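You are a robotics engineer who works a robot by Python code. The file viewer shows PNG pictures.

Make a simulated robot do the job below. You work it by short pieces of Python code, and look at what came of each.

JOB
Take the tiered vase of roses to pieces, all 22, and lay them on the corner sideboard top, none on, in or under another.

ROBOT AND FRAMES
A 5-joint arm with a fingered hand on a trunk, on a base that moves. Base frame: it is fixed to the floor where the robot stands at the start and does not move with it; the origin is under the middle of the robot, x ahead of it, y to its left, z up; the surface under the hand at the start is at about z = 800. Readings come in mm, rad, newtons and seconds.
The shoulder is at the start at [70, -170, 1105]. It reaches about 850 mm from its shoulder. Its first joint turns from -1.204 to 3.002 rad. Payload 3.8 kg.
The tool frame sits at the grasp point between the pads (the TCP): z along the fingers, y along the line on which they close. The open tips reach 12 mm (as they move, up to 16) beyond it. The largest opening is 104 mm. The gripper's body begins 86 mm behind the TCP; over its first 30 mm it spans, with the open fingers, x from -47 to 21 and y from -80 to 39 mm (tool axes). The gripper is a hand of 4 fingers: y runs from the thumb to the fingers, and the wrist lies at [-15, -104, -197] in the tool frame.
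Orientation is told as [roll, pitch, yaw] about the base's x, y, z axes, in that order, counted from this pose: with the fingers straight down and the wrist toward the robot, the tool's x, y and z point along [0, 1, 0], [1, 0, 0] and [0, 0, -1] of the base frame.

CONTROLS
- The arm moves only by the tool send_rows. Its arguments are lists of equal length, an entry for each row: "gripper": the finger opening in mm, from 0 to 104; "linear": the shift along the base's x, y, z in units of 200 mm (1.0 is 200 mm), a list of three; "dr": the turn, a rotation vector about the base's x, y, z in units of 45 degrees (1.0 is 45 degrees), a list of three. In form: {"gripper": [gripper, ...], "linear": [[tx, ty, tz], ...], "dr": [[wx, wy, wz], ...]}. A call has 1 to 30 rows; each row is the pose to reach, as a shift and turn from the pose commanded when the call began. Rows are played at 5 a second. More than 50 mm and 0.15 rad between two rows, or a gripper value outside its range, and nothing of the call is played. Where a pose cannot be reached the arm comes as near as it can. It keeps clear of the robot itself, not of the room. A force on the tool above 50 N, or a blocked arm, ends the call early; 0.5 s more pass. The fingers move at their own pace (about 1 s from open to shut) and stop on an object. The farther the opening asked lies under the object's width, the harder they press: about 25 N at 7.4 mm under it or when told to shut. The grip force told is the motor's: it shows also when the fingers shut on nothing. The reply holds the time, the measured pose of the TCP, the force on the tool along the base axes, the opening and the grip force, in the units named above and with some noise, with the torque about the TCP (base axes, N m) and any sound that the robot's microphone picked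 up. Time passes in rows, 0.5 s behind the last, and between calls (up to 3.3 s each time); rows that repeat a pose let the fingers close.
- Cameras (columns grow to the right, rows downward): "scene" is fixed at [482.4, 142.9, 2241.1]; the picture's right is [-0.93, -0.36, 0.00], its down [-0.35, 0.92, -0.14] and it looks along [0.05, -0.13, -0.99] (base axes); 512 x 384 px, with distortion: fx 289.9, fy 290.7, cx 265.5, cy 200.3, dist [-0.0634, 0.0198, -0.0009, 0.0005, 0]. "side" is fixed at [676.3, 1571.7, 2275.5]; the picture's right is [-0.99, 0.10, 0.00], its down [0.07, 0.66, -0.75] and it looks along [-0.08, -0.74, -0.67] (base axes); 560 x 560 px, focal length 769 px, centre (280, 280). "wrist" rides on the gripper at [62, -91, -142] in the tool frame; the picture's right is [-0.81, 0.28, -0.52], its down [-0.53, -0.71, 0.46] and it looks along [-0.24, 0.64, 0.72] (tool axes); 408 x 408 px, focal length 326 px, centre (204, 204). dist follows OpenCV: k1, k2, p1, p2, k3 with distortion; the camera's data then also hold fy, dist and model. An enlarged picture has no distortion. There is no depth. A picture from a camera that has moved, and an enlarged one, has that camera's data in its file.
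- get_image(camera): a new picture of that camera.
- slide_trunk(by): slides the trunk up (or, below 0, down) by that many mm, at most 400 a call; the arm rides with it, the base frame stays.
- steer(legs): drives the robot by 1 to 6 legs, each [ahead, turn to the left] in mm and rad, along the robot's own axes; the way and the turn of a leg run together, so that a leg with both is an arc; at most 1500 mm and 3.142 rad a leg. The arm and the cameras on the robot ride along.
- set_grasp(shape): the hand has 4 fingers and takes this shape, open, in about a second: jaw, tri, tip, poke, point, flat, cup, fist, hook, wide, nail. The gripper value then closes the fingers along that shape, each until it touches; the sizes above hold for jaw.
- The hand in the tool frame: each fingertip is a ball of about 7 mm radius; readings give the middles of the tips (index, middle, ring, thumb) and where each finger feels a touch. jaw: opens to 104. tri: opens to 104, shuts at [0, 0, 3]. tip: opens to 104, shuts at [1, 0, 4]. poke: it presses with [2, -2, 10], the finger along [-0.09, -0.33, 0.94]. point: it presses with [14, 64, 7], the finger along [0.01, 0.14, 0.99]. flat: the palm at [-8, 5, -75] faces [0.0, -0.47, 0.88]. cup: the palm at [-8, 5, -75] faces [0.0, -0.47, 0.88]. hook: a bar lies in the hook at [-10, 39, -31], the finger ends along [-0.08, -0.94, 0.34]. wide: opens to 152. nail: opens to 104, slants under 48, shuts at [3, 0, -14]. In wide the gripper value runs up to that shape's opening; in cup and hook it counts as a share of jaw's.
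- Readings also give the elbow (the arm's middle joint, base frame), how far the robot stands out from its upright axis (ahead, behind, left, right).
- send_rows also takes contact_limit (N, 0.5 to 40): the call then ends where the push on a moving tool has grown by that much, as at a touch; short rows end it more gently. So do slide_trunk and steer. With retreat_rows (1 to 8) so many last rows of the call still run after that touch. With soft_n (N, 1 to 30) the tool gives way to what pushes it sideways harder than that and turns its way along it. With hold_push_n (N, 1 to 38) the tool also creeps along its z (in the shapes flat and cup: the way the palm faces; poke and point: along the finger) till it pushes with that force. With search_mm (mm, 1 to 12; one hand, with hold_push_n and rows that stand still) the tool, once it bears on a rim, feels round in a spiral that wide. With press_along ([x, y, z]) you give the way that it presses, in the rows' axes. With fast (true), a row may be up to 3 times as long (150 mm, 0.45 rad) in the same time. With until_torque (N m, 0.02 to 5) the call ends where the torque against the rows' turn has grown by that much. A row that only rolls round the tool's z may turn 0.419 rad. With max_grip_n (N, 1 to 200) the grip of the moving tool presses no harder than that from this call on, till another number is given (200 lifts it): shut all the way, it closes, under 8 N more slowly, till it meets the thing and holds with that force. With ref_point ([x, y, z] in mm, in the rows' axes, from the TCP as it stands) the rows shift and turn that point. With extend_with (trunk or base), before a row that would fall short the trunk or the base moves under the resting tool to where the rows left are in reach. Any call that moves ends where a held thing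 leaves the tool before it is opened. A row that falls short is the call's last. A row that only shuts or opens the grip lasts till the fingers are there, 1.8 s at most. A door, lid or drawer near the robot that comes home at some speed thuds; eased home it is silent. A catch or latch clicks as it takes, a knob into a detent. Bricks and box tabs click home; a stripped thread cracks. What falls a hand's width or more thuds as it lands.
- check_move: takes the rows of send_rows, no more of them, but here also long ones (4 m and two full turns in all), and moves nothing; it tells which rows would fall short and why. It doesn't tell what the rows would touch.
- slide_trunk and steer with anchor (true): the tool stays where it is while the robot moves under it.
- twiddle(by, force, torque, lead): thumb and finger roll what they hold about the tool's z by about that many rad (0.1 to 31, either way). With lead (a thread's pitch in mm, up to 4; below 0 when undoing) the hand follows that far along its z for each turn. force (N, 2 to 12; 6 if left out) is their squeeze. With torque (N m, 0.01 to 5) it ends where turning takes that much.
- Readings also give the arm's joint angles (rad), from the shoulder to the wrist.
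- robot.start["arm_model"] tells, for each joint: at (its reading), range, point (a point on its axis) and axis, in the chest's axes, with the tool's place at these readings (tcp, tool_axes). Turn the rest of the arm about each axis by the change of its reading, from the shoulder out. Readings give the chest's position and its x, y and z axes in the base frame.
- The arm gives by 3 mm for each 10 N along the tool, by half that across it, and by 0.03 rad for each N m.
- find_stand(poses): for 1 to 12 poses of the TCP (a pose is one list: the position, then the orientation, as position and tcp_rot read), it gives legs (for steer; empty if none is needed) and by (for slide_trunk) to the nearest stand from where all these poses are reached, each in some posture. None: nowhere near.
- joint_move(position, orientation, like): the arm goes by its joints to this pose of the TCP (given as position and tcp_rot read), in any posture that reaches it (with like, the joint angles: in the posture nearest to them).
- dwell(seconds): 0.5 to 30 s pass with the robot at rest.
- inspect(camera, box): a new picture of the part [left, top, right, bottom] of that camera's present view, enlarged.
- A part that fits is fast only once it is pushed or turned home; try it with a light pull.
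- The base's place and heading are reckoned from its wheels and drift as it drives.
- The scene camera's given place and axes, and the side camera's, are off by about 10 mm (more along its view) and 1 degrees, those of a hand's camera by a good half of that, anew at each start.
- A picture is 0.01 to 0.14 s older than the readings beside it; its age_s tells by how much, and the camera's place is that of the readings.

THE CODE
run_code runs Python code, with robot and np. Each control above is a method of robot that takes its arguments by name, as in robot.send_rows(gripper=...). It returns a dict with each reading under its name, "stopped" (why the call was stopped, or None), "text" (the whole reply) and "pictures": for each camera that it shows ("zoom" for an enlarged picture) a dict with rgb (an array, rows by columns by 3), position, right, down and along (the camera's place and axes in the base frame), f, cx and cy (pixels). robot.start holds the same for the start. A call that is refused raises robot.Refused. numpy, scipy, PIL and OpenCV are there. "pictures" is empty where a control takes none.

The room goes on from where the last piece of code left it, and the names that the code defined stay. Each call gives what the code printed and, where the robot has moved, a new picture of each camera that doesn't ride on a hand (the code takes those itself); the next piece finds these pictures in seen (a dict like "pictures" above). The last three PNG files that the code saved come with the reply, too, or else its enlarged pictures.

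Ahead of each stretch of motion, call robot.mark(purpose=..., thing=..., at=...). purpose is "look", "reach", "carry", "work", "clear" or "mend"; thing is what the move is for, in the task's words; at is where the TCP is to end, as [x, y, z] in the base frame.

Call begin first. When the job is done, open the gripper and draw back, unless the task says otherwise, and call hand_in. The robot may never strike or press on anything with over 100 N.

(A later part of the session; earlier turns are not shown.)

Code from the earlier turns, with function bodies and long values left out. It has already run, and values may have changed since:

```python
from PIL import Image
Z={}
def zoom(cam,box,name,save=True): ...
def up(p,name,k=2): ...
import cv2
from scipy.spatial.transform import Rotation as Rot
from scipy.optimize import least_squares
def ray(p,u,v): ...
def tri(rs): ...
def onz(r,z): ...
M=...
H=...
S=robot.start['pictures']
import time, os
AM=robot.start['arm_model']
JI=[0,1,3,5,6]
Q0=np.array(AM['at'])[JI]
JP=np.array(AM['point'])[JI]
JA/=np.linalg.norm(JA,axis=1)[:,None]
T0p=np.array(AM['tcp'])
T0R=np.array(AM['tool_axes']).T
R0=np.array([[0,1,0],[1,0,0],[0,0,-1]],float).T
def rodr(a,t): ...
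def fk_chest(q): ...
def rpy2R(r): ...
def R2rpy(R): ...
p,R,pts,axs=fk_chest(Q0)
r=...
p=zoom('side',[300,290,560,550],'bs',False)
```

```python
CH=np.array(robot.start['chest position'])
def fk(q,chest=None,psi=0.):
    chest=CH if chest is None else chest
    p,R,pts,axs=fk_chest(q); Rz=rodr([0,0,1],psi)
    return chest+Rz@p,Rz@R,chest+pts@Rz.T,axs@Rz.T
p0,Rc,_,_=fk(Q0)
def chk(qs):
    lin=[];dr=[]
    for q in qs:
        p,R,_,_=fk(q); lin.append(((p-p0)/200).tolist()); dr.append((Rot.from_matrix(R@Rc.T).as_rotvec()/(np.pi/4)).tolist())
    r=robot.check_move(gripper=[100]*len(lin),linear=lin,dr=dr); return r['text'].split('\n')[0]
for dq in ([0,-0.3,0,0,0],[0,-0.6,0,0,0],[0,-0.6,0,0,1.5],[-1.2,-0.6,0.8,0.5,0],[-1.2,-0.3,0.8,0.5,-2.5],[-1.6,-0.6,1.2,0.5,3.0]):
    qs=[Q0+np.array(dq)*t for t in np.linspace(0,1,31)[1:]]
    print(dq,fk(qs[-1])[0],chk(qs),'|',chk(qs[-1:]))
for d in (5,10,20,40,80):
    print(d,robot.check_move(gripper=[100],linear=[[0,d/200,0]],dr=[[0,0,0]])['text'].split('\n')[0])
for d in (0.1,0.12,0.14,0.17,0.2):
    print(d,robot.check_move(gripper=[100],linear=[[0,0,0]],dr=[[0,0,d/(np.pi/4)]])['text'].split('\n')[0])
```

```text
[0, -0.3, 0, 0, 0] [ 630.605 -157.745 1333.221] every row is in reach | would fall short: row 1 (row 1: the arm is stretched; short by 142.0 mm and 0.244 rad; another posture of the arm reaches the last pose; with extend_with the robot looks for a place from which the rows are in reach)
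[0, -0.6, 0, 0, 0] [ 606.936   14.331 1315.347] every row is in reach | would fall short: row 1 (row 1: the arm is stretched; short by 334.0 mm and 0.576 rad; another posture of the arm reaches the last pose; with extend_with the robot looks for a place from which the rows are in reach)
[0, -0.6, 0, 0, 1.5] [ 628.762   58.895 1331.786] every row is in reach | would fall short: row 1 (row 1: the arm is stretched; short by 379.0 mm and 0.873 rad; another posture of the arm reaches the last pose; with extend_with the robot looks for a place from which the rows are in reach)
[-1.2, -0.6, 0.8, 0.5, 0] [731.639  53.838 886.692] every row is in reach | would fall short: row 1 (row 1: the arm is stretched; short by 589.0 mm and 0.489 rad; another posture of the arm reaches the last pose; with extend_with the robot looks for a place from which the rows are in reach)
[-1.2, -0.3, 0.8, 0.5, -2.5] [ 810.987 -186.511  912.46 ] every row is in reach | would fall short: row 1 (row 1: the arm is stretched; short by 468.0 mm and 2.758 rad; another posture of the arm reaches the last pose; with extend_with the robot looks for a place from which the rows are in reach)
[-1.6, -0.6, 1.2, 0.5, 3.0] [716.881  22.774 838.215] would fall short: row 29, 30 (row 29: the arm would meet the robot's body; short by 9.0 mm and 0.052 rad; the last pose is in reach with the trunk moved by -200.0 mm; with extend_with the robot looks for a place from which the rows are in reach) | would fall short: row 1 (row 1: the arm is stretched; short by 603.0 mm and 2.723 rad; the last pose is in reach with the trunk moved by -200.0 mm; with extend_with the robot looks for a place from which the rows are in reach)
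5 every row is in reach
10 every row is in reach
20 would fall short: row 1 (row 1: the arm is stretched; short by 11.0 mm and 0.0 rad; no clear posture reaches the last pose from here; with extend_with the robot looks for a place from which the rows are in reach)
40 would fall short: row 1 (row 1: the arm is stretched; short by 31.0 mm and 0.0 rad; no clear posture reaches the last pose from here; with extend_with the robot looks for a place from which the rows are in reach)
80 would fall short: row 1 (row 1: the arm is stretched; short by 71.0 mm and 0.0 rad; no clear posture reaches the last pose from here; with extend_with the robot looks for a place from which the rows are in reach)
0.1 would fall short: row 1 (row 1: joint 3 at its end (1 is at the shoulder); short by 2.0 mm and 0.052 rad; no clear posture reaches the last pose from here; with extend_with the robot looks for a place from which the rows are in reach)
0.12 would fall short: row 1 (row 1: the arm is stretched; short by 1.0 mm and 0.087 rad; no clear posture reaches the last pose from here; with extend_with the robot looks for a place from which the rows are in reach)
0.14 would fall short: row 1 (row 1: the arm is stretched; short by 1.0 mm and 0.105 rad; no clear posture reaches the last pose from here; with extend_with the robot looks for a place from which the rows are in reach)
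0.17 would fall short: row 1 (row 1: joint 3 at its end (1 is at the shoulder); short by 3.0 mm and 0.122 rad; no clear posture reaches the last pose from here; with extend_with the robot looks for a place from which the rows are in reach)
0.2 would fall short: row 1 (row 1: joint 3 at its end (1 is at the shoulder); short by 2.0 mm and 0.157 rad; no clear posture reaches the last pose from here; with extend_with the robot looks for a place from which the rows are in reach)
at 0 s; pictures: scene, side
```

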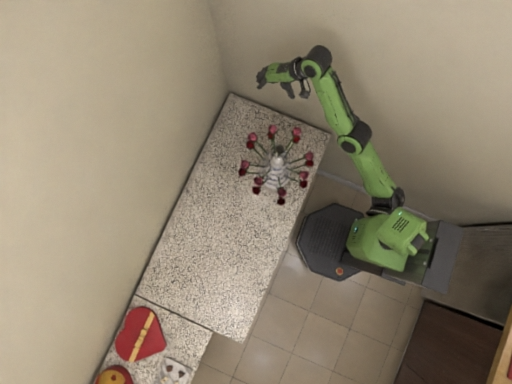

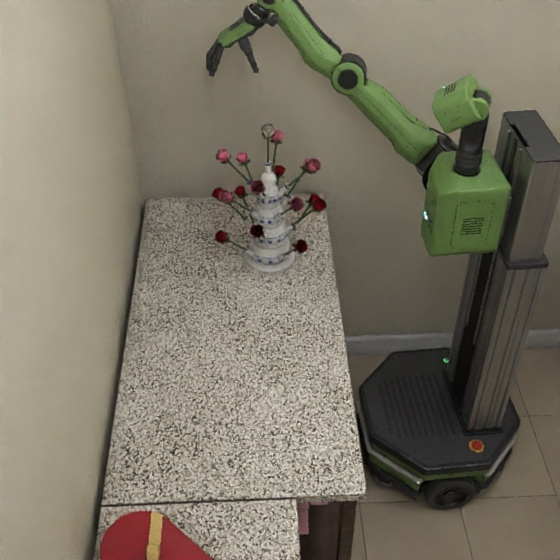

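```python
CAL={'scene':np.zeros(6),'side':np.zeros(6),'wrist':np.zeros(6)}
def camname(p):
    if np.linalg.norm(np.array(p['position'])-[482.4,142.9,2241.1])<1: return 'scene'
    if np.linalg.norm(np.array(p['position'])-[676.3,1571.7,2275.5])<1: return 'side'
    return 'wrist'
def campose(p,cal=None):
    cal=CAL if cal is None else cal
    if '_R' not in p:
        Rm=np.array([p['right'],p['down'],p['along']],float).T; u,_,vt=np.linalg.svd(Rm); p['_R']=u@vt; p['_n']=camname(p)
    c=cal[p['_n']]; Rm=p['_R']; pos=np.array(p['position'],float)
    if p['_n']=='wrist' and '_fix' in p:
        Rf,tf=p['_fix']; Rm=Rf@Rm; pos=Rf@pos+tf
    return pos+Rm@c[3:],Rm@Rot.from_rotvec(c[:3]).as_matrix()
def proj(p,X,cal=None):
    o,Rm=campose(p,cal); Y=(np.asarray(X,float)-o)@Rm
    x=Y[...,0]/Y[...,2]; y=Y[...,1]/Y[...,2]
    if p.get('dist') is not None:
        k1,k2,p1,p2,k3=p['dist']; r2=x*x+y*y; g=1+k1*r2+k2*r2*r2
        x,y=x*g+2*p1*x*y+p2*(r2+2*x*x),y*g+p1*(r2+2*y*y)+2*p2*x*y
    return np.stack([x*p['f']+p['cx'],y*p.get('fy',p['f'])+p['cy']],-1)   # pixel corner convention
def ray(p,u,v,cal=None):
    x=(u-p['cx'])/p['f']; y=(v-p['cy'])/p.get('fy',p['f'])
    if p.get('dist') is not None:
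        x,y=cv2.undistortPoints(np.array([[[x,y]]],float),np.eye(3),np.array(p['dist'],float))[0,0]
    o,Rm=campose(p,cal); d=Rm@np.array([x,y,1.]); return o,d/np.linalg.norm(d)
def rect(p,x0,x1,y0,y1,z,res=1.):
    xs=np.arange(x0,x1,res); ys=np.arange(y0,y1,res)
    G=np.stack(np.meshgrid(xs,ys),-1); G=np.concatenate([G,np.full(G.shape[:2]+(1,),z)],-1)
    uv=(proj(p,G)-0.5).astype(np.float32)
    return cv2.remap(p['rgb'],uv[...,0],uv[...,1],cv2.INTER_CUBIC,borderValue=0)
OBS=[] # (picname,u,v,pointkey,sigma_px)
FIX={}
st=robot.start; Rt=rpy2R(st['tcp_rot']); ft=np.array(st['position'])+np.array(st['fingertips'])@Rt.T
FIX['i0'],FIX['m0'],FIX['t0']=ft[0],ft[1],ft[3]
OBS+=[('hs',648/2,752/2,'t0',2),('hs',182/2,792/2,'i0',2),('ht',535/2,645/2,'t0',2),('ht',170/2,537/2,'i0',2),('w0',693/3,545/3,'i0',2),('w0',748/3,588/3,'m0',2),('w0',535/3,1120/3,'t0',3)]
for k,v in M.items():
    for n,u,w in v: OBS.append((n,u/2,w/2,'M'+k,1.5))
for k,v in H.items():
    for n,u,w in v: OBS.append((n,u/2,w/2,'H'+k,3))
OBS+=[('w0',78/3,650/3,'H4h',2),('w0',84/3,752/3,'H2h',2),('w0',175/3,965/3,'H3a',2)]
OBS+=[('bt',295/2,455/2,'estop',1),('bs',762/2,667/2,'estop',1),('bt',377/2,201/2,'led',1),('bs',628/2,302/2,'led',1)]
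for a in [(431,538),(148,652),(635,627)]: print(onz(ray(Z['bt'],a[0]/2,a[1]/2),0))
for a in [(985,541),(1108,884),(258,917)]: print(onz(ray(Z['bs'],a[0]/2,a[1]/2),0))
ZT=800.
def bundle(verbose=True):
    global ZT,PTS
    keys=sorted({o[3] for o in OBS if o[3] not in FIX})
    P0=[]
    for k in keys:
        rs=[ray(Z[o[0]],o[1],o[2]) for o in OBS if o[3]==k]
        P0.append(tri(rs)[0] if len(rs)>1 and not k.startswith('T') else onz(rs[0],ZT))
    ki={k:i for i,k in enumerate(keys)}
    x0=np.concatenate([CAL['scene'],CAL['side'],CAL['wrist'],[ZT],np.ravel(P0)])
    byp={}
    for o in OBS: byp.setdefault(o[0],[]).append(o)
    isT=np.array([k.startswith('T') for k in keys]); isF=np.array([k.startswith('F') for k in keys])
    mk=[[k for k in keys if k[:2]=='M'+t] for t in '1234']
    def f(x):
        cal={'scene':x[0:6],'side':x[6:12],'wrist':x[12:18]}; P=x[19:].reshape(-1,3); out=[]
        for n,os_ in byp.items():
            X=np.array([FIX[o[3]] if o[3] in FIX else P[ki[o[3]]] for o in os_])
            out.append(((proj(Z[n],X,cal)-np.array([o[1:3] for o in os_]))/np.array([o[4] for o in os_])[:,None]).ravel())
        out.append((P[isT,2]-x[18])/0.2); out.append(P[isF,2]/1.)
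        for c,a,t in(('scene',0.012,8),('side',0.012,8),('wrist',0.007,4)): out+= [cal[c][:3]/a,cal[c][3:]/np.array([t,t,t*1.6])]
        out.append([(x[18]-800)/8])
        return np.concatenate(out)
    # sparsity
    from scipy.sparse import lil_matrix
    n0=len(f(x0)); Sp=lil_matrix((n0,len(x0)),dtype=int); Sp[:,:19]=1; r=0
    for n,os_ in byp.items():
        for o in os_:
            if o[3] not in FIX: Sp[r:r+2,19+3*ki[o[3]]:22+3*ki[o[3]]]=1
            r+=2
    for msk in(isT,isF):
        for i in np.where(msk)[0]: Sp[r,21+3*i]=1; r+=1
    from scipy.optimize._numdiff import approx_derivative,group_columns
    Sp=Sp.tocsr(); g=group_columns(Sp); x=x0.copy()
    import scipy.sparse as sp, scipy.sparse.linalg as spl
    for it in range(12):
        e=f(x); J=approx_derivative(f,x,sparsity=(Sp,g),method='2-point',abs_step=1e-6)
        w=1/np.sqrt(1+(e/2.5)**2); W=sp.diags(w); A=(J.T@W@J).tocsc(); x=x-spl.spsolve(A+1e-9*sp.eye(len(x)),J.T@(w*e))
    CAL['scene'],CAL['side'],CAL['wrist']=x[0:6].copy(),x[6:12].copy(),x[12:18].copy(); ZT=x[18]; PTS=dict(zip(keys,x[19:].reshape(-1,3)))
    e=f(x)
    if verbose:
        print('rms',np.sqrt(np.mean(e**2)),'ZT',ZT); print(CAL)
        for o in OBS:
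            d=proj(Z[o[0]],FIX[o[3]] if o[3] in FIX else PTS[o[3]])-o[1:3]
            if np.linalg.norm(d)>2.5*o[4] or o[3] in FIX: print(o,d)
bundle()
for k in PTS: print(k,PTS[k])
```

```text
[-354.243  189.35     0.   ]
[ -7.537 499.774   0.   ]
[-682.214  203.165    0.   ]
[-423.257 -118.658    0.   ]
[-404.064  218.755    0.   ]
[264.994 180.012   0.   ]
rms 0.36666380226601253 ZT 800.0
{'scene': array([-0.014,  0.006,  0.012,  3.219,  5.564,  1.229]), 'side': array([-0.002, -0.006,  0.007,  1.385,  0.461,  5.365]), 'wrist': array([-0.006, -0.008, -0.003, -3.521,  3.75 ,  1.295])}
('hs', 324.0, 376.0, 't0', 2) [1.128 0.287]
('hs', 91.0, 396.0, 'i0', 2) [ 0.145 -0.072]
('ht', 267.5, 322.5, 't0', 2) [-0.579 -0.73 ]
('ht', 85.0, 268.5, 'i0', 2) [0.46  0.803]
('w0', 231.0, 181.66666666666666, 'i0', 2) [-0.84 -0.25]
('w0', 249.33333333333334, 196.0, 'm0', 2) [-0.157  0.992]
('w0', 178.33333333333334, 373.3333333333333, 't0', 3) [ 1.741 -1.582]
H1a [ 612.952 -309.     945.277]
H1c [ 400.433 -248.537  943.502]
H1e [463.27  -33.586 945.276]
H1g [678.087 -99.706 945.826]
H2b [ 494.418 -312.479 1006.031]
H2d [ 399.758 -130.691 1008.515]
H2f [ 582.329  -32.111 1009.769]
H2h [ 678.417 -216.42  1008.694]
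H3a [ 603.258 -291.831 1072.062]
H3c [ 420.176 -237.168 1074.998]
H3e [ 473.157  -52.154 1073.373]
H3g [ 658.558 -109.473 1073.792]
H4b [ 499.435 -296.252 1132.591]
H4d [ 418.082 -136.785 1135.338]
H4f [ 576.277  -50.087 1138.291]
H4h [ 660.021 -210.65  1135.141]
Htop [ 536.556 -173.44  1228.3  ]
M1c [ 462.017 -215.168  864.365]
M1g [ 613.949 -134.305  868.53 ]
M2d [ 467.924 -152.081  931.037]
M2f [ 560.623 -103.125  931.323]
M2h [ 608.751 -196.138  930.906]
M3c [ 482.101 -201.545  997.962]
M3e [ 509.114 -118.396  995.595]
M3g [ 596.053 -144.711  996.04 ]
M4b [ 519.528 -225.857 1061.061]
M4d [ 485.563 -156.397 1060.913]
M4f [ 555.381 -122.165 1057.98 ]
M4h [ 591.393 -191.169 1059.697]
Mtop [ 538.436 -172.721 1130.05 ]
estop [-73.932 179.281 259.027]
led [ -74.291 -190.013  249.584]
at 0 s; pictures: none, as the robot has not moved
```

```python
OBS+=[('bt',431/2,538/2,'F1',1),('bs',1108/2,884/2,'F1',1)]
def shot(cam,X,half,name):
    base=seen[cam] if cam!='wrist' else None
    c=proj(S[cam],X); h,w=S[cam]['rgb'].shape[:2]; hw=half*w/h
    b=[int(np.clip(c[0]-hw,0,w-2*hw)),int(np.clip(c[1]-half,0,h-2*half))]; b+=[int(b[0]+2*hw),int(b[1]+2*half)]
    return zoom(cam,b,name,False)
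def gray(a): return cv2.cvtColor(a,cv2.COLOR_RGB2GRAY).astype(np.float32)
def match(pa,pb,x,y,h=30,sr=25,res=1.,blur=1.0):
    A=gray(rect(pa,x-h,x+h,y-h,y+h,ZT,res)); B=gray(rect(pb,x-h-sr,x+h+sr,y-h-sr,y+h+sr,ZT,res))
    if (A==0).mean()>0.01 or (B==0).mean()>0.3: return None
    hp=lambda I: cv2.GaussianBlur(I,(0,0),blur/res)-cv2.GaussianBlur(I,(0,0),6/res)
    C=cv2.matchTemplate(hp(B),hp(A),cv2.TM_CCOEFF_NORMED); _,mx,_,(i,j)=cv2.minMaxLoc(C)
    if not(0<i<C.shape[1]-1 and 0<j<C.shape[0]-1): return None
    di=(C[j,i-1]-C[j,i+1])/(2*(C[j,i-1]-2*C[j,i]+C[j,i+1])); dj=(C[j-1,i]-C[j+1,i])/(2*(C[j-1,i]-2*C[j,i]+C[j+1,i]))
    return mx,(i+di)*res-sr,(j+dj)*res-sr
n=0
for x in (450,650,850):
  for y in (-420,-200,0,250,520):
    if (x,y) in((450,-200),(650,-200),(450,-420)): continue
    a=f'A{x}_{y}';b=f'B{x}_{y}'
    shot('scene',[x,y,800],32,a); shot('side',[x,y,800],47,b)
    m=match(Z[a],Z[b],x,y); mw=match(Z[a],Z['w0'],x,y,blur=2)
    print(x,y,m,mw)
    if m and m[0]>0.5:
        k=f'T{x}_{y}'; OBS.append((a,*proj(Z[a],[x,y,ZT]),k,0.7)); OBS.append((b,*proj(Z[b],[x+m[1],y+m[2],ZT]),k,0.7))
        if mw and mw[0]>0.45: OBS.append(('w0',*proj(Z['w0'],[x+mw[1],y+mw[2],ZT]),k,0.5))
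bundle()
for k in PTS: print(k,PTS[k])
im=np.concatenate([rect(S['scene'],250,1050,-600,700,ZT),rect(S['side'],250,1050,-600,700,ZT)],1); Image.fromarray(im).save('r.png')
```

```text
450 0 (0.9675275087356567, np.float32(1.1021461), np.float32(-1.1629639)) None
450 250 (0.930540919303894, np.float32(1.511261), np.float32(-1.4744301)) None
450 520 (0.9633232355117798, np.float32(1.7910919), np.float32(-1.6926136)) None
650 -420 (0.5887167453765869, np.float32(-0.23427582), np.float32(-0.4326954)) (0.7225469350814819, np.float32(1.8892174), np.float32(2.7443352))
650 0 (0.9674720168113708, np.float32(0.21670341), np.float32(-1.7730007)) None
650 250 (0.9814029335975647, np.float32(1.0396519), np.float32(-1.9437218)) None
650 520 (0.9432755708694458, np.float32(1.37887), np.float32(-2.4401798)) None
850 -420 (0.9507870674133301, np.float32(-1.2547302), np.float32(-0.36565208)) (0.873028576374054, np.float32(0.73945045), np.float32(2.6178665))
850 -200 (0.9370920062065125, np.float32(-0.4638481), np.float32(-1.347559)) (0.7965277433395386, np.float32(2.2678661), np.float32(1.212347))
850 0 (0.9835624098777771, np.float32(-0.027793884), np.float32(-1.9458408)) None
850 250 (0.9376094937324524, np.float32(0.3747921), np.float32(-2.491129)) None
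850 520 (0.9601035714149475, np.float32(1.3219471), np.float32(-2.7854538)) None
rms 0.33934188310234503 ZT 799.6349937305604
{'scene': array([-0.015,  0.006,  0.014,  3.121,  3.733,  2.546]), 'side': array([-0.002, -0.006,  0.007,  2.046,  1.558,  1.509]), 'wrist': array([-0.01 , -0.007, -0.006, -3.689,  2.943,  0.686])}
('hs', 324.0, 376.0, 't0', 2) [1.188 0.127]
('hs', 91.0, 396.0, 'i0', 2) [ 0.645 -0.265]
('ht', 267.5, 322.5, 't0', 2) [-0.718 -1.071]
('ht', 85.0, 268.5, 'i0', 2) [-0.11   0.707]
('w0', 231.0, 181.66666666666666, 'i0', 2) [-0.965 -0.102]
('w0', 249.33333333333334, 196.0, 'm0', 2) [-0.395  1.126]
('w0', 178.33333333333334, 373.3333333333333, 't0', 3) [ 1.395 -2.046]
F1 [-378.488  231.676    0.049]
H1a [ 613.082 -309.043  944.409]
H1c [ 400.37  -248.068  942.949]
H1e [463.255 -33.5   944.113]
H1g [ 678.406 -100.119  944.363]
H2b [ 494.415 -312.198 1005.522]
H2d [ 399.669 -130.456 1007.754]
H2f [ 582.488  -32.377 1008.468]
H2h [ 678.443 -217.166 1007.143]
H3a [ 603.068 -292.576 1070.785]
H3c [ 420.116 -236.863 1074.55 ]
H3e [ 473.145  -52.227 1072.404]
H3g [ 658.817 -109.971 1072.597]
H4b [ 499.421 -296.075 1132.226]
H4d [ 418.005 -136.7   1134.738]
H4f [ 576.409  -50.476 1137.248]
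H4h [ 660.007 -211.046 1134.176]
Htop [ 536.59  -173.66  1227.752]
M1c [ 461.984 -214.931  863.441]
M1g [ 614.153 -134.456  867.167]
M2d [ 467.915 -151.921  930.094]
M2f [ 560.742 -103.225  930.095]
M2h [ 608.918 -196.299  929.771]
M3c [ 482.098 -201.426  997.192]
M3e [ 509.15  -118.428  994.589]
M3g [ 596.204 -144.947  994.915]
M4b [ 519.554 -225.841 1060.375]
M4d [ 485.558 -156.405 1060.119]
M4f [ 555.471 -122.375 1056.985]
M4h [ 591.514 -191.4   1058.786]
Mtop [ 538.485 -172.886 1129.319]
T450_0 [450.954   0.241 799.638]
T450_250 [451.337 250.218 799.627]
T450_520 [451.614 520.345 799.614]
T650_-420 [ 650.006 -419.572  799.641]
T650_0 [650.467  -0.247 799.655]
T650_250 [651.178 249.801 799.633]
T650_520 [651.51  519.727 799.645]
T850_-200 [ 850.09  -200.324  799.621]
T850_-420 [ 849.376 -419.729  799.622]
T850_0 [850.473  -0.504 799.639]
T850_250 [850.862 249.33  799.648]
T850_520 [851.7   519.391 799.637]
estop [-74.03  181.334 258.544]
led [ -74.144 -187.654  249.915]
at 0 s; pictures: r.png
```

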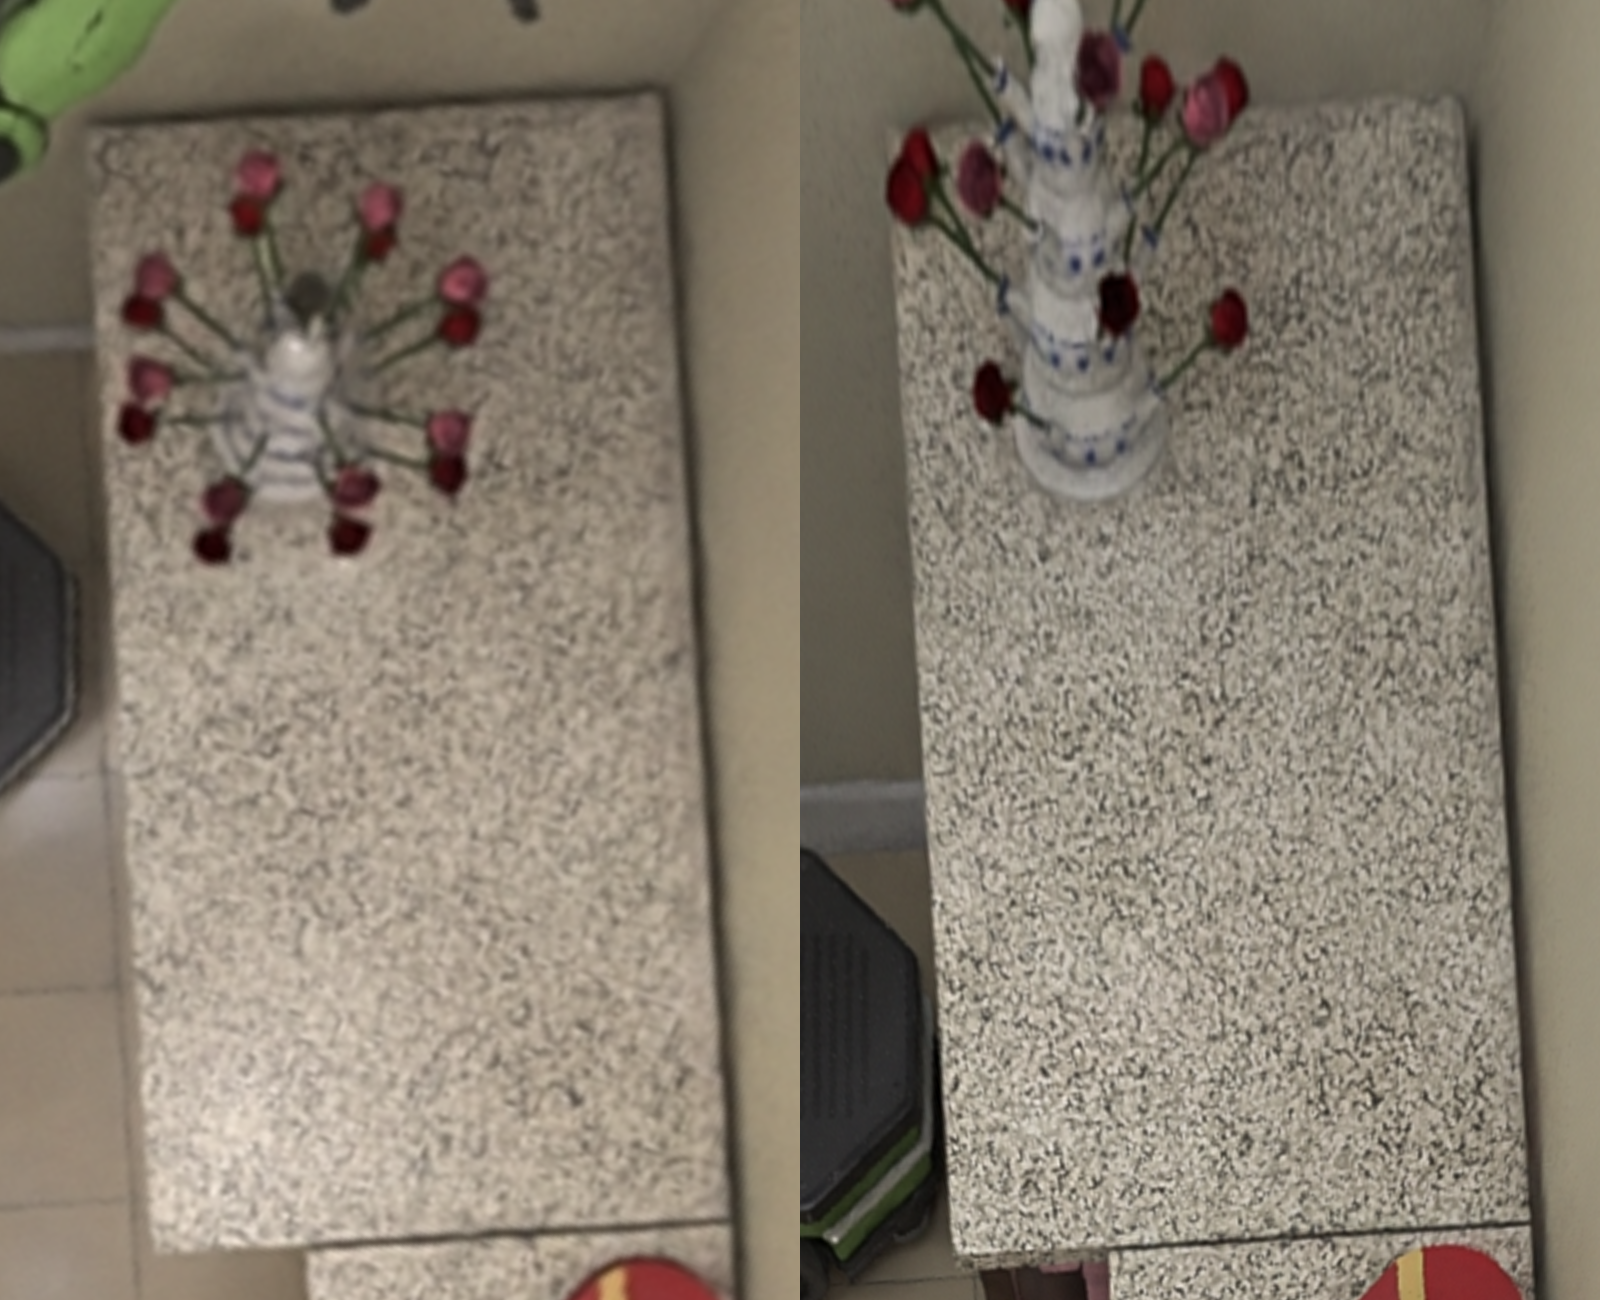

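```python
def totool(X,r=robot.start): return (np.asarray(X)-r['position'])@rpy2R(r['tcp_rot'])
for nm,a,b in [('screw1',(388,313),(371,358)),('screw2',(490,233),(462,350)),('idx knuckle',(272,480),(238,440)),('idx pip',(232,660),(200,505)),('mid pip',(150,595),(172,395)),('cam',(835,220),(668,615)),('thumb base',(520,410),(452,485)),('thumb mcp',(578,575),(497,570)),('thumb ip',(630,692),(522,615)),('wristcap',(785,-10),(722,367))]:
    X,e=tri([ray(Z['hs'],a[0]/2,a[1]/2),ray(Z['ht'],b[0]/2,b[1]/2)]); print(nm,totool(X),e)
def chain(pts,rs,step=8):
    out=[]
    for i in range(len(pts)-1):
        a,b=np.array(pts[i],float),np.array(pts[i+1],float); n=max(1,int(np.ceil(np.linalg.norm(b-a)/step)))
        for t in np.arange(n)/n: out.append([*(a+(b-a)*t),rs[i]+(rs[i+1]-rs[i])*t])
    out.append([*pts[-1],rs[-1]]); return out
WT=np.array([-14.9,-104.4,-197.2]); HT=np.array([0,0.6017,0.7987])
def body():
    o=[]
    for x in(7,-12,-31): o+=chain([(x,-45,-122),(x,32,-80)],[19,16],14)
    o+=chain([WT,WT+HT*70],[40,41],18)
    o+=[[64,-95,-148,20]]+chain([(20,-80,-150),(60,-95,-148)],[8,8],12)
    return o
def fingers_open():
    o=chain([(12,36,-76),(9,50,-36),(7,56,-12),(6,58,2)],[10,9,8,7])+chain([(-11,42,-76),(-11,64,-36),(-11,63,-12),(-11,58,4)],[10,9,8,7])+chain([(-32,36,-76),(-30,54,-36),(-29,58,-12),(-28,59,0)],[10,9,8,7])
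    o+=chain([(5,-25,-92),(4,-32,-72),(3,-42,-45),(1,-54,-15),(0,-59,2)],[13,17,11,8.5,7]); return o
def armsph(pts,axs):
    o=chain([pts[1],pts[2]],[55,48],35)+chain([pts[2],pts[3]],[48,38],30)
    for s in(-1,1): o+=[[*(pts[3]+s*axs[3]*22),38],[*(pts[2]+s*axs[2]*22),46]]
    return np.array(o)
def overlay(p,sph,name,k=2,col=(255,255,0),im=None):
    if im is None: im=cv2.resize(p['rgb'],None,fx=k,fy=k,interpolation=cv2.INTER_CUBIC)
    o,Rm=campose(p)
    for s in sph:
        d=(s[:3]-o)@Rm[:,2]
        if d<20: continue
        u=proj(p,s[:3])*k; cv2.circle(im,(int(u[0]*16-8),int(u[1]*16-8)),int(s[3]*p['f']/d*k*16),col,1,cv2.LINE_AA,4)
    if name: Image.fromarray(im).save(name+'.png')
    return im
def world(sph,p,R): sph=np.array(sph,float); return np.c_[sph[:,:3]@R.T+p,sph[:,3]]
p,R,pts,axs=fk(Q0)
sp=np.r_[world(body()+fingers_open(),np.array(st['position']),Rt),armsph(pts,axs)]
overlay(Z['hs'],sp,'o1');overlay(Z['ht'],sp,'o2')
zoom('side',[190,0,560,300],'as',False); overlay(Z['as'],sp,'o3');
```

```text
screw1 [  -2.308    0.42  -114.826] [0.1, 0.1]
screw2 [  -1.559  -24.864 -133.713] [0.0, 0.0]
idx knuckle [ 14.999  31.935 -82.408] [0.7, 0.7]
idx pip [ 12.404  44.702 -35.336] [0.8, 0.8]
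mid pip [-14.675  63.504 -40.558] [0.8, 0.8]
cam [  65.15  -101.998 -161.228] [0.0, 0.0]
thumb base [ 14.199 -29.94  -95.987] [0.5, 0.5]
thumb mcp [  8.443 -44.008 -49.875] [1.8, 1.8]
thumb ip [  1.3   -54.333 -15.219] [0.1, 0.1]
wristcap [  19.434  -95.095 -197.406] [0.1, 0.1]
at 0 s; pictures: o1.png, o2.png, o3.png
```

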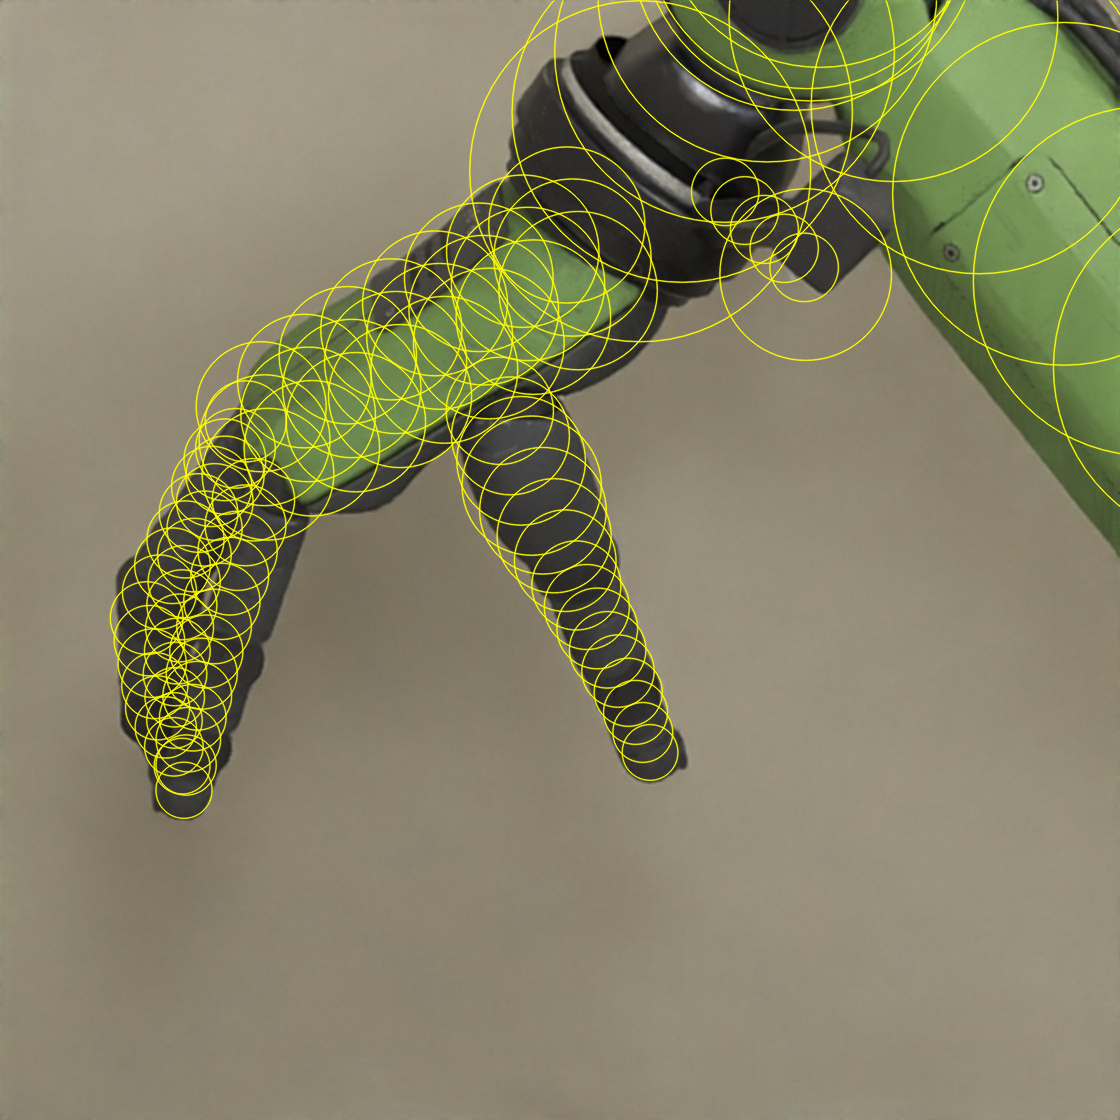

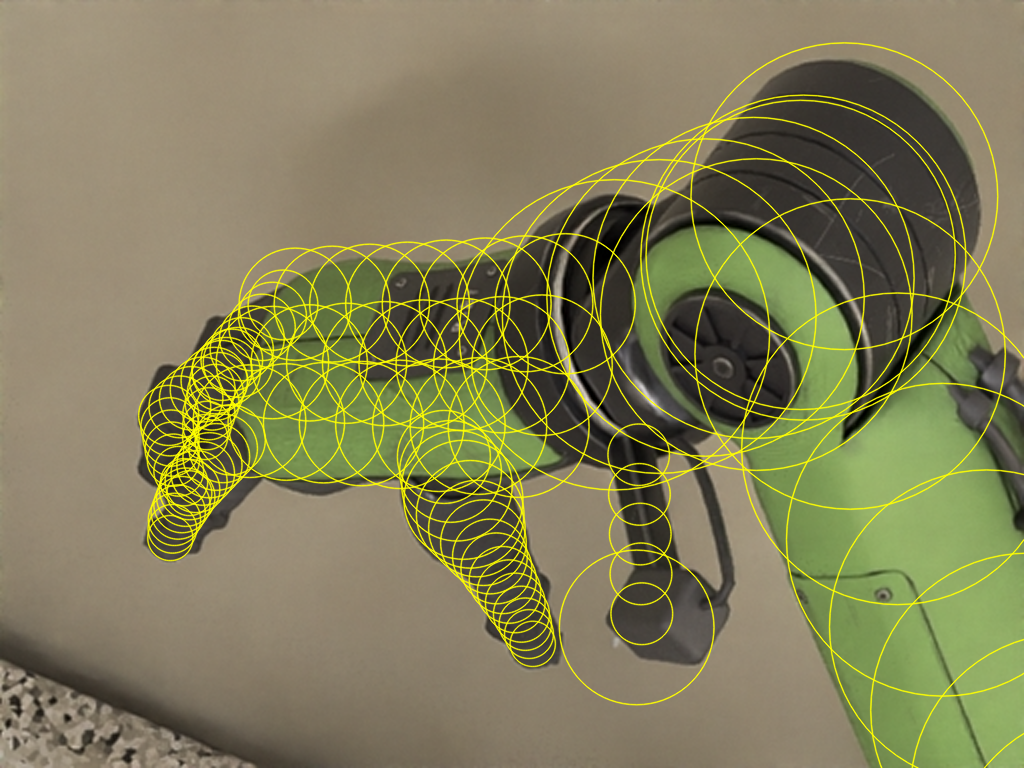

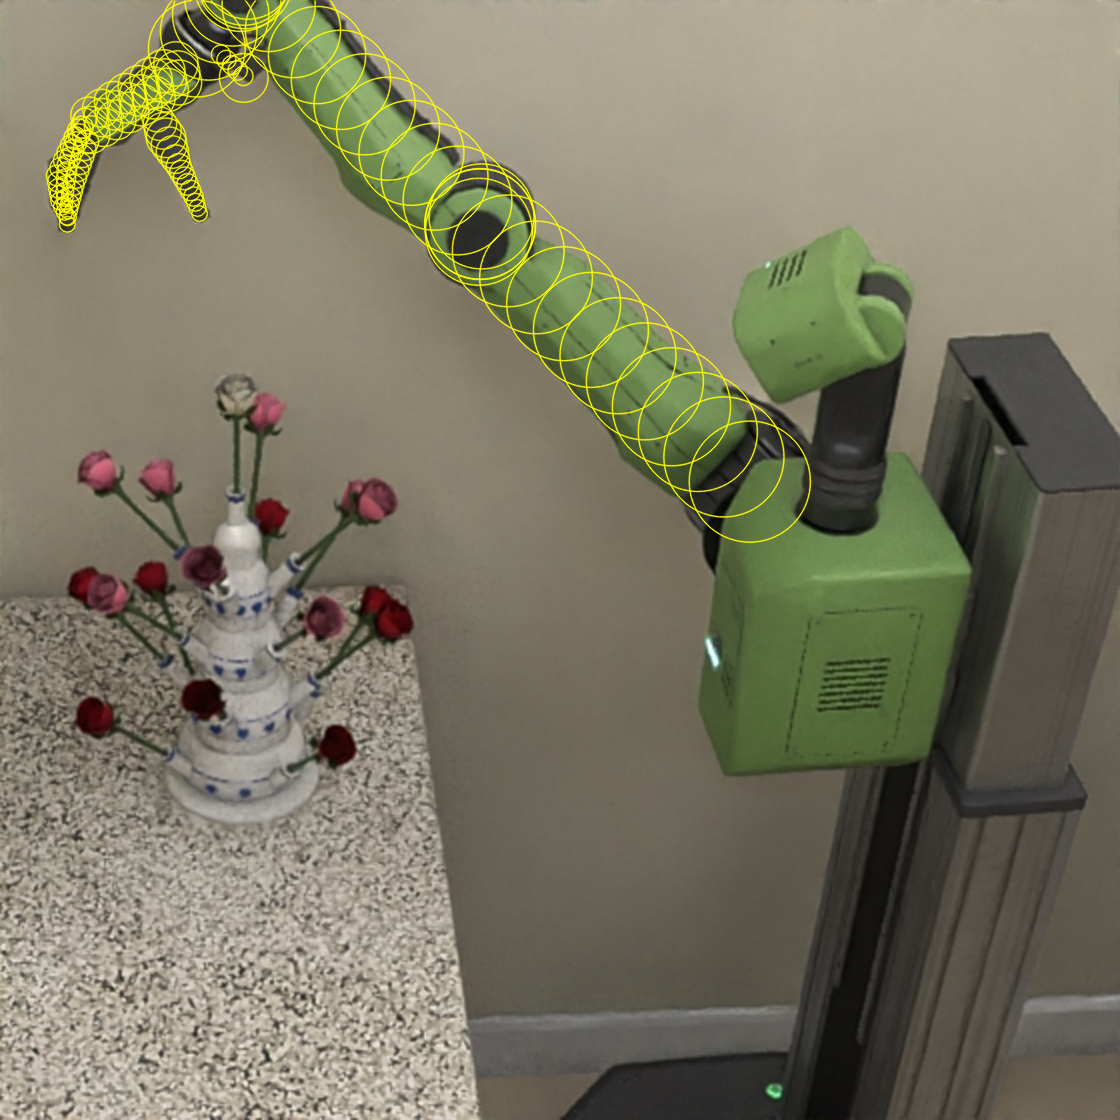

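```python
from scipy.ndimage import map_coordinates
VC=np.array([538.4,-174.0])
for k in sorted(PTS):
    if k[0] in 'HM' and k[1]!='t':
        d=PTS[k][:2]-VC; print(k,round(np.hypot(*d),1),round(np.degrees(np.arctan2(d[1],d[0])),1),round(PTS[k][2],1),end=' | ')
AZ={'h':-17.0,'g':28.0,'f':73.,'e':118.,'d':163.,'c':208.,'b':253.,'a':298.}
MR={'1':(86.5,864.8),'2':(74,930),'3':(63.8,995.3),'4':(55.3,1059.5)}
ROSE={}
for k in H:
    if k=='top': m=PTS['Mtop'].copy()
    else:
        a=np.radians(AZ[k[1]]); m=np.array([VC[0]+MR[k[0]][0]*np.cos(a),VC[1]+MR[k[0]][0]*np.sin(a),MR[k[0]][1]])
    ROSE[k]=dict(m=m,h=PTS['H'+k].copy())
# high zoom views
VIEWS=[]
for i,(cam,X,half) in enumerate([('side',[538,-174,1140],47),('side',[620,-174,1060],47),('side',[450,-174,1060],47),('side',[620,-174,900],47),('side',[450,-174,900],47),('scene',[538,-250,1050],32),('scene',[538,-90,1000],32)]):
    shot(cam,X,half,f'v{i}'); VIEWS.append(f'v{i}')
def green(p):
    if '_g' not in p:
        a=cv2.GaussianBlur(p['rgb'].astype(np.float32),(0,0),0.7); p['_g']=(a[...,1]-0.5*a[...,0]-0.5*a[...,2])/(a.sum(-1)/3+25)-0.35*np.abs(a[...,0]-a[...,2])/(a.sum(-1)/3+25)*0
    return p['_g']
def stem_obs(p,A,B,w=7.,n=12):
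    # centre of green band across segment A-B (3D), returns pixel points
    g=green(p); out=[]; o,Rm=campose(p)
    a,b=proj(p,A),proj(p,B); L=np.linalg.norm(b-a)
    sc=p['f']/((A-o)@Rm[:,2])
    if L<12*sc*0.8: return out
    nn=np.array([-(b-a)[1],(b-a)[0]])/L; ts=np.linspace(-w*sc,w*sc,57)
    for t in np.linspace(0,1,n):
        X=A+(B-A)*t; c=proj(p,X); P=c+ts[:,None]*nn
        if P.min()<1 or P[:,0].max()>g.shape[1]-1 or P[:,1].max()>g.shape[0]-1: continue
        v=map_coordinates(g,[P[:,1]-.5,P[:,0]-.5],order=1)
        if v.max()<0.13: continue
        m=v>max(0.085,v.max()*0.55)
        if m[0] or m[-1]: continue
        i=np.where(m)[0]; wd=(ts[i[-1]]-ts[i[0]])/sc
        if 3.5<wd<7.5: out.append(c+nn*(ts[i[0]]+ts[i[-1]])/2)
    return out
def fit_stem(k,views,verbose=True):
    r=ROSE[k]; m,h=r.get('p',r['m']),r['h']; s=r.get('s',(h-m)/np.linalg.norm(h-m))
    e1=np.cross(s,[0.1,0.2,1.] if k!='top' else [1,0,0]); e1/=np.linalg.norm(e1); e2=np.cross(s,e1)
    x=np.zeros(4)
    for it in range(2):
        A=m+s*8+x[0]*e1+x[1]*e2; B=m+s*68+x[2]*e1+x[3]*e2
        rs=[ray(Z[v],*u) for v in views for u in stem_obs(Z[v],A,B)]
        cn=[Z[v]['_n'] for v in views for u in stem_obs(Z[v],A,B)]
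        def f(x):
            A=m+s*8+x[0]*e1+x[1]*e2; B=m+s*68+x[2]*e1+x[3]*e2; d=B-A; out=[]
            for o,dd in rs:
                n=np.cross(d,dd); out.append((A-o)@n/np.linalg.norm(n)/0.5)
            Hh=A+(B-A)/60*((h-m)@s-8)-h
            return np.r_[out,x[:2]/3,Hh@e1/2,Hh@e2/2]
        x=least_squares(f,x,loss='soft_l1').x
    A=m+s*8+x[0]*e1+x[1]*e2; B=m+s*68+x[2]*e1+x[3]*e2; s2=(B-A)/np.linalg.norm(B-A)
    r['p']=A-8*s2; r['s']=s2; r['L']=(h-r['p'])@s2
    if verbose: print(k,{c:cn.count(c) for c in set(cn)},'off mouth',r['p']-r['m'],'tilt',round(np.degrees(np.arccos(s2[2])),1),'az',round(np.degrees(np.arctan2(s2[1],s2[0]))%360,1),'L',round(r['L'],1),'headoff',round(np.linalg.norm(r['p']+s2*r['L']-h),1))
print()
for k in ROSE: fit_stem(k,VIEWS)
def drawlines(p,segs,name,k=2,im=None,col=(255,255,0)):
    if im is None: im=cv2.resize(p['rgb'],None,fx=k,fy=k,interpolation=cv2.INTER_CUBIC)
    for s in segs:
        u=proj(p,np.array(s))*k; cv2.polylines(im,[(u*16-8).astype(np.int32)],False,col,1,cv2.LINE_AA,4)
    if name: Image.fromarray(im).save(name+'.png')
    return im
def circ(c,r,z): a=np.linspace(0,2*np.pi,60); return np.c_[c[0]+r*np.cos(a),c[1]+r*np.sin(a),np.full(60,z)]
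segs=[[r['p'],r['p']+r['s']*r['L']] for r in ROSE.values()]
cs=[circ(VC,75,805),circ(VC,60,835),circ(VC,48,900),circ(VC,38,965),circ(VC,30,1030),circ(VC,21.5,1085)]
drawlines(Z['s1'],segs+cs,'o1');drawlines(Z['s2'],segs+cs,'o2');drawlines(Z['t1'],segs+cs,'o3');
```

```text
H1a 154.3 -61.1 944.4 | H1c 156.6 -151.8 942.9 | H1e 159.3 118.1 944.1 | H1g 158.3 27.8 944.4 | H2b 145.0 -107.7 1005.5 | H2d 145.4 162.6 1007.8 | H2f 148.3 72.7 1008.5 | H2h 146.5 -17.1 1007.1 | H3a 135.1 -61.4 1070.8 | H3c 134.0 -152.0 1074.5 | H3e 138.2 118.2 1072.4 | H3g 136.4 28.0 1072.6 | H4b 128.1 -107.7 1132.2 | H4d 126.0 162.8 1134.7 | H4f 129.2 72.9 1137.2 | H4h 127.1 -16.9 1134.2 | M1c 86.7 -151.8 863.4 | M1g 85.5 27.6 867.2 | M2d 73.9 162.6 930.1 | M2f 74.2 72.5 930.1 | M2h 74.0 -17.5 929.8 | M3c 62.6 -154.0 997.2 | M3e 62.8 117.8 994.6 | M3g 64.7 26.7 994.9 | M4b 55.2 -110.0 1060.4 | M4d 55.7 161.6 1060.1 | M4f 54.4 71.7 1057.0 | M4h 55.9 -18.1 1058.8 | 
top {'side': 36, 'scene': 5} off mouth [-0.666 -1.054 -0.021] tilt 1.3 az 174.9 L 98.5 headoff 1.0
4f {'side': 16, 'scene': 18} off mouth [ 0.771  1.033 -1.146] tilt 41.4 az 73.9 L 107.3 headoff 2.6
4d {'side': 12, 'scene': 20} off mouth [-0.519  0.992 -0.743] tilt 42.6 az 162.5 L 103.3 headoff 1.0
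4h {'side': 24, 'scene': 13} off mouth [ 0.893 -0.344 -0.915] tilt 42.6 az 342.7 L 103.6 headoff 1.2
4b {'side': 36, 'scene': 11} off mouth [-0.213  1.674  1.529] tilt 45.9 az 253.2 L 103.0 headoff 1.4
3g {'side': 22, 'scene': 24} off mouth [ 1.265  0.275 -1.169] tilt 42.5 az 28.0 L 106.0 headoff 0.5
3e {'side': 28, 'scene': 10} off mouth [ 0.04   1.021 -0.847] tilt 43.3 az 117.4 L 107.1 headoff 1.7
3c {'side': 20, 'scene': 24} off mouth [-1.016  0.11  -0.748] tilt 41.8 az 207.1 L 105.8 headoff 2.3
3a {'side': 12, 'scene': 2} off mouth [-0.375 -2.46  -1.853] tilt 42.1 az 299.1 L 103.8 headoff 1.7
2f {'side': 5, 'scene': 6} off mouth [ 0.958 -0.651  0.321] tilt 43.3 az 75.5 L 108.0 headoff 3.0
2d {'side': 13, 'scene': 12} off mouth [-0.294  0.689 -0.451] tilt 42.1 az 162.5 L 105.6 headoff 0.1
2h {'side': 22, 'scene': 21} off mouth [ 0.217 -0.338 -0.289] tilt 42.8 az 342.5 L 105.9 headoff 0.6
2b {'side': 9, 'scene': 17} off mouth [-0.51   0.141 -0.023] tilt 43.1 az 253.0 L 103.7 headoff 1.1
1g {'side': 12, 'scene': 24} off mouth [-0.15  -0.794  0.452] tilt 42.6 az 27.7 L 107.2 headoff 0.6
1e {'side': 8, 'scene': 1} off mouth [ 1.239 -0.345  0.821] tilt 43.5 az 119.0 L 107.7 headoff 0.5
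1c {'side': 10, 'scene': 24} off mouth [0.463 0.818 0.717] tilt 42.7 az 207.7 L 105.0 headoff 1.6
1a {'side': 17} off mouth [-0.491 -0.052  0.172] tilt 40.3 az 299.4 L 104.6 headoff 1.5
at 0 s; pictures: o1.png, o2.png, o3.png
```

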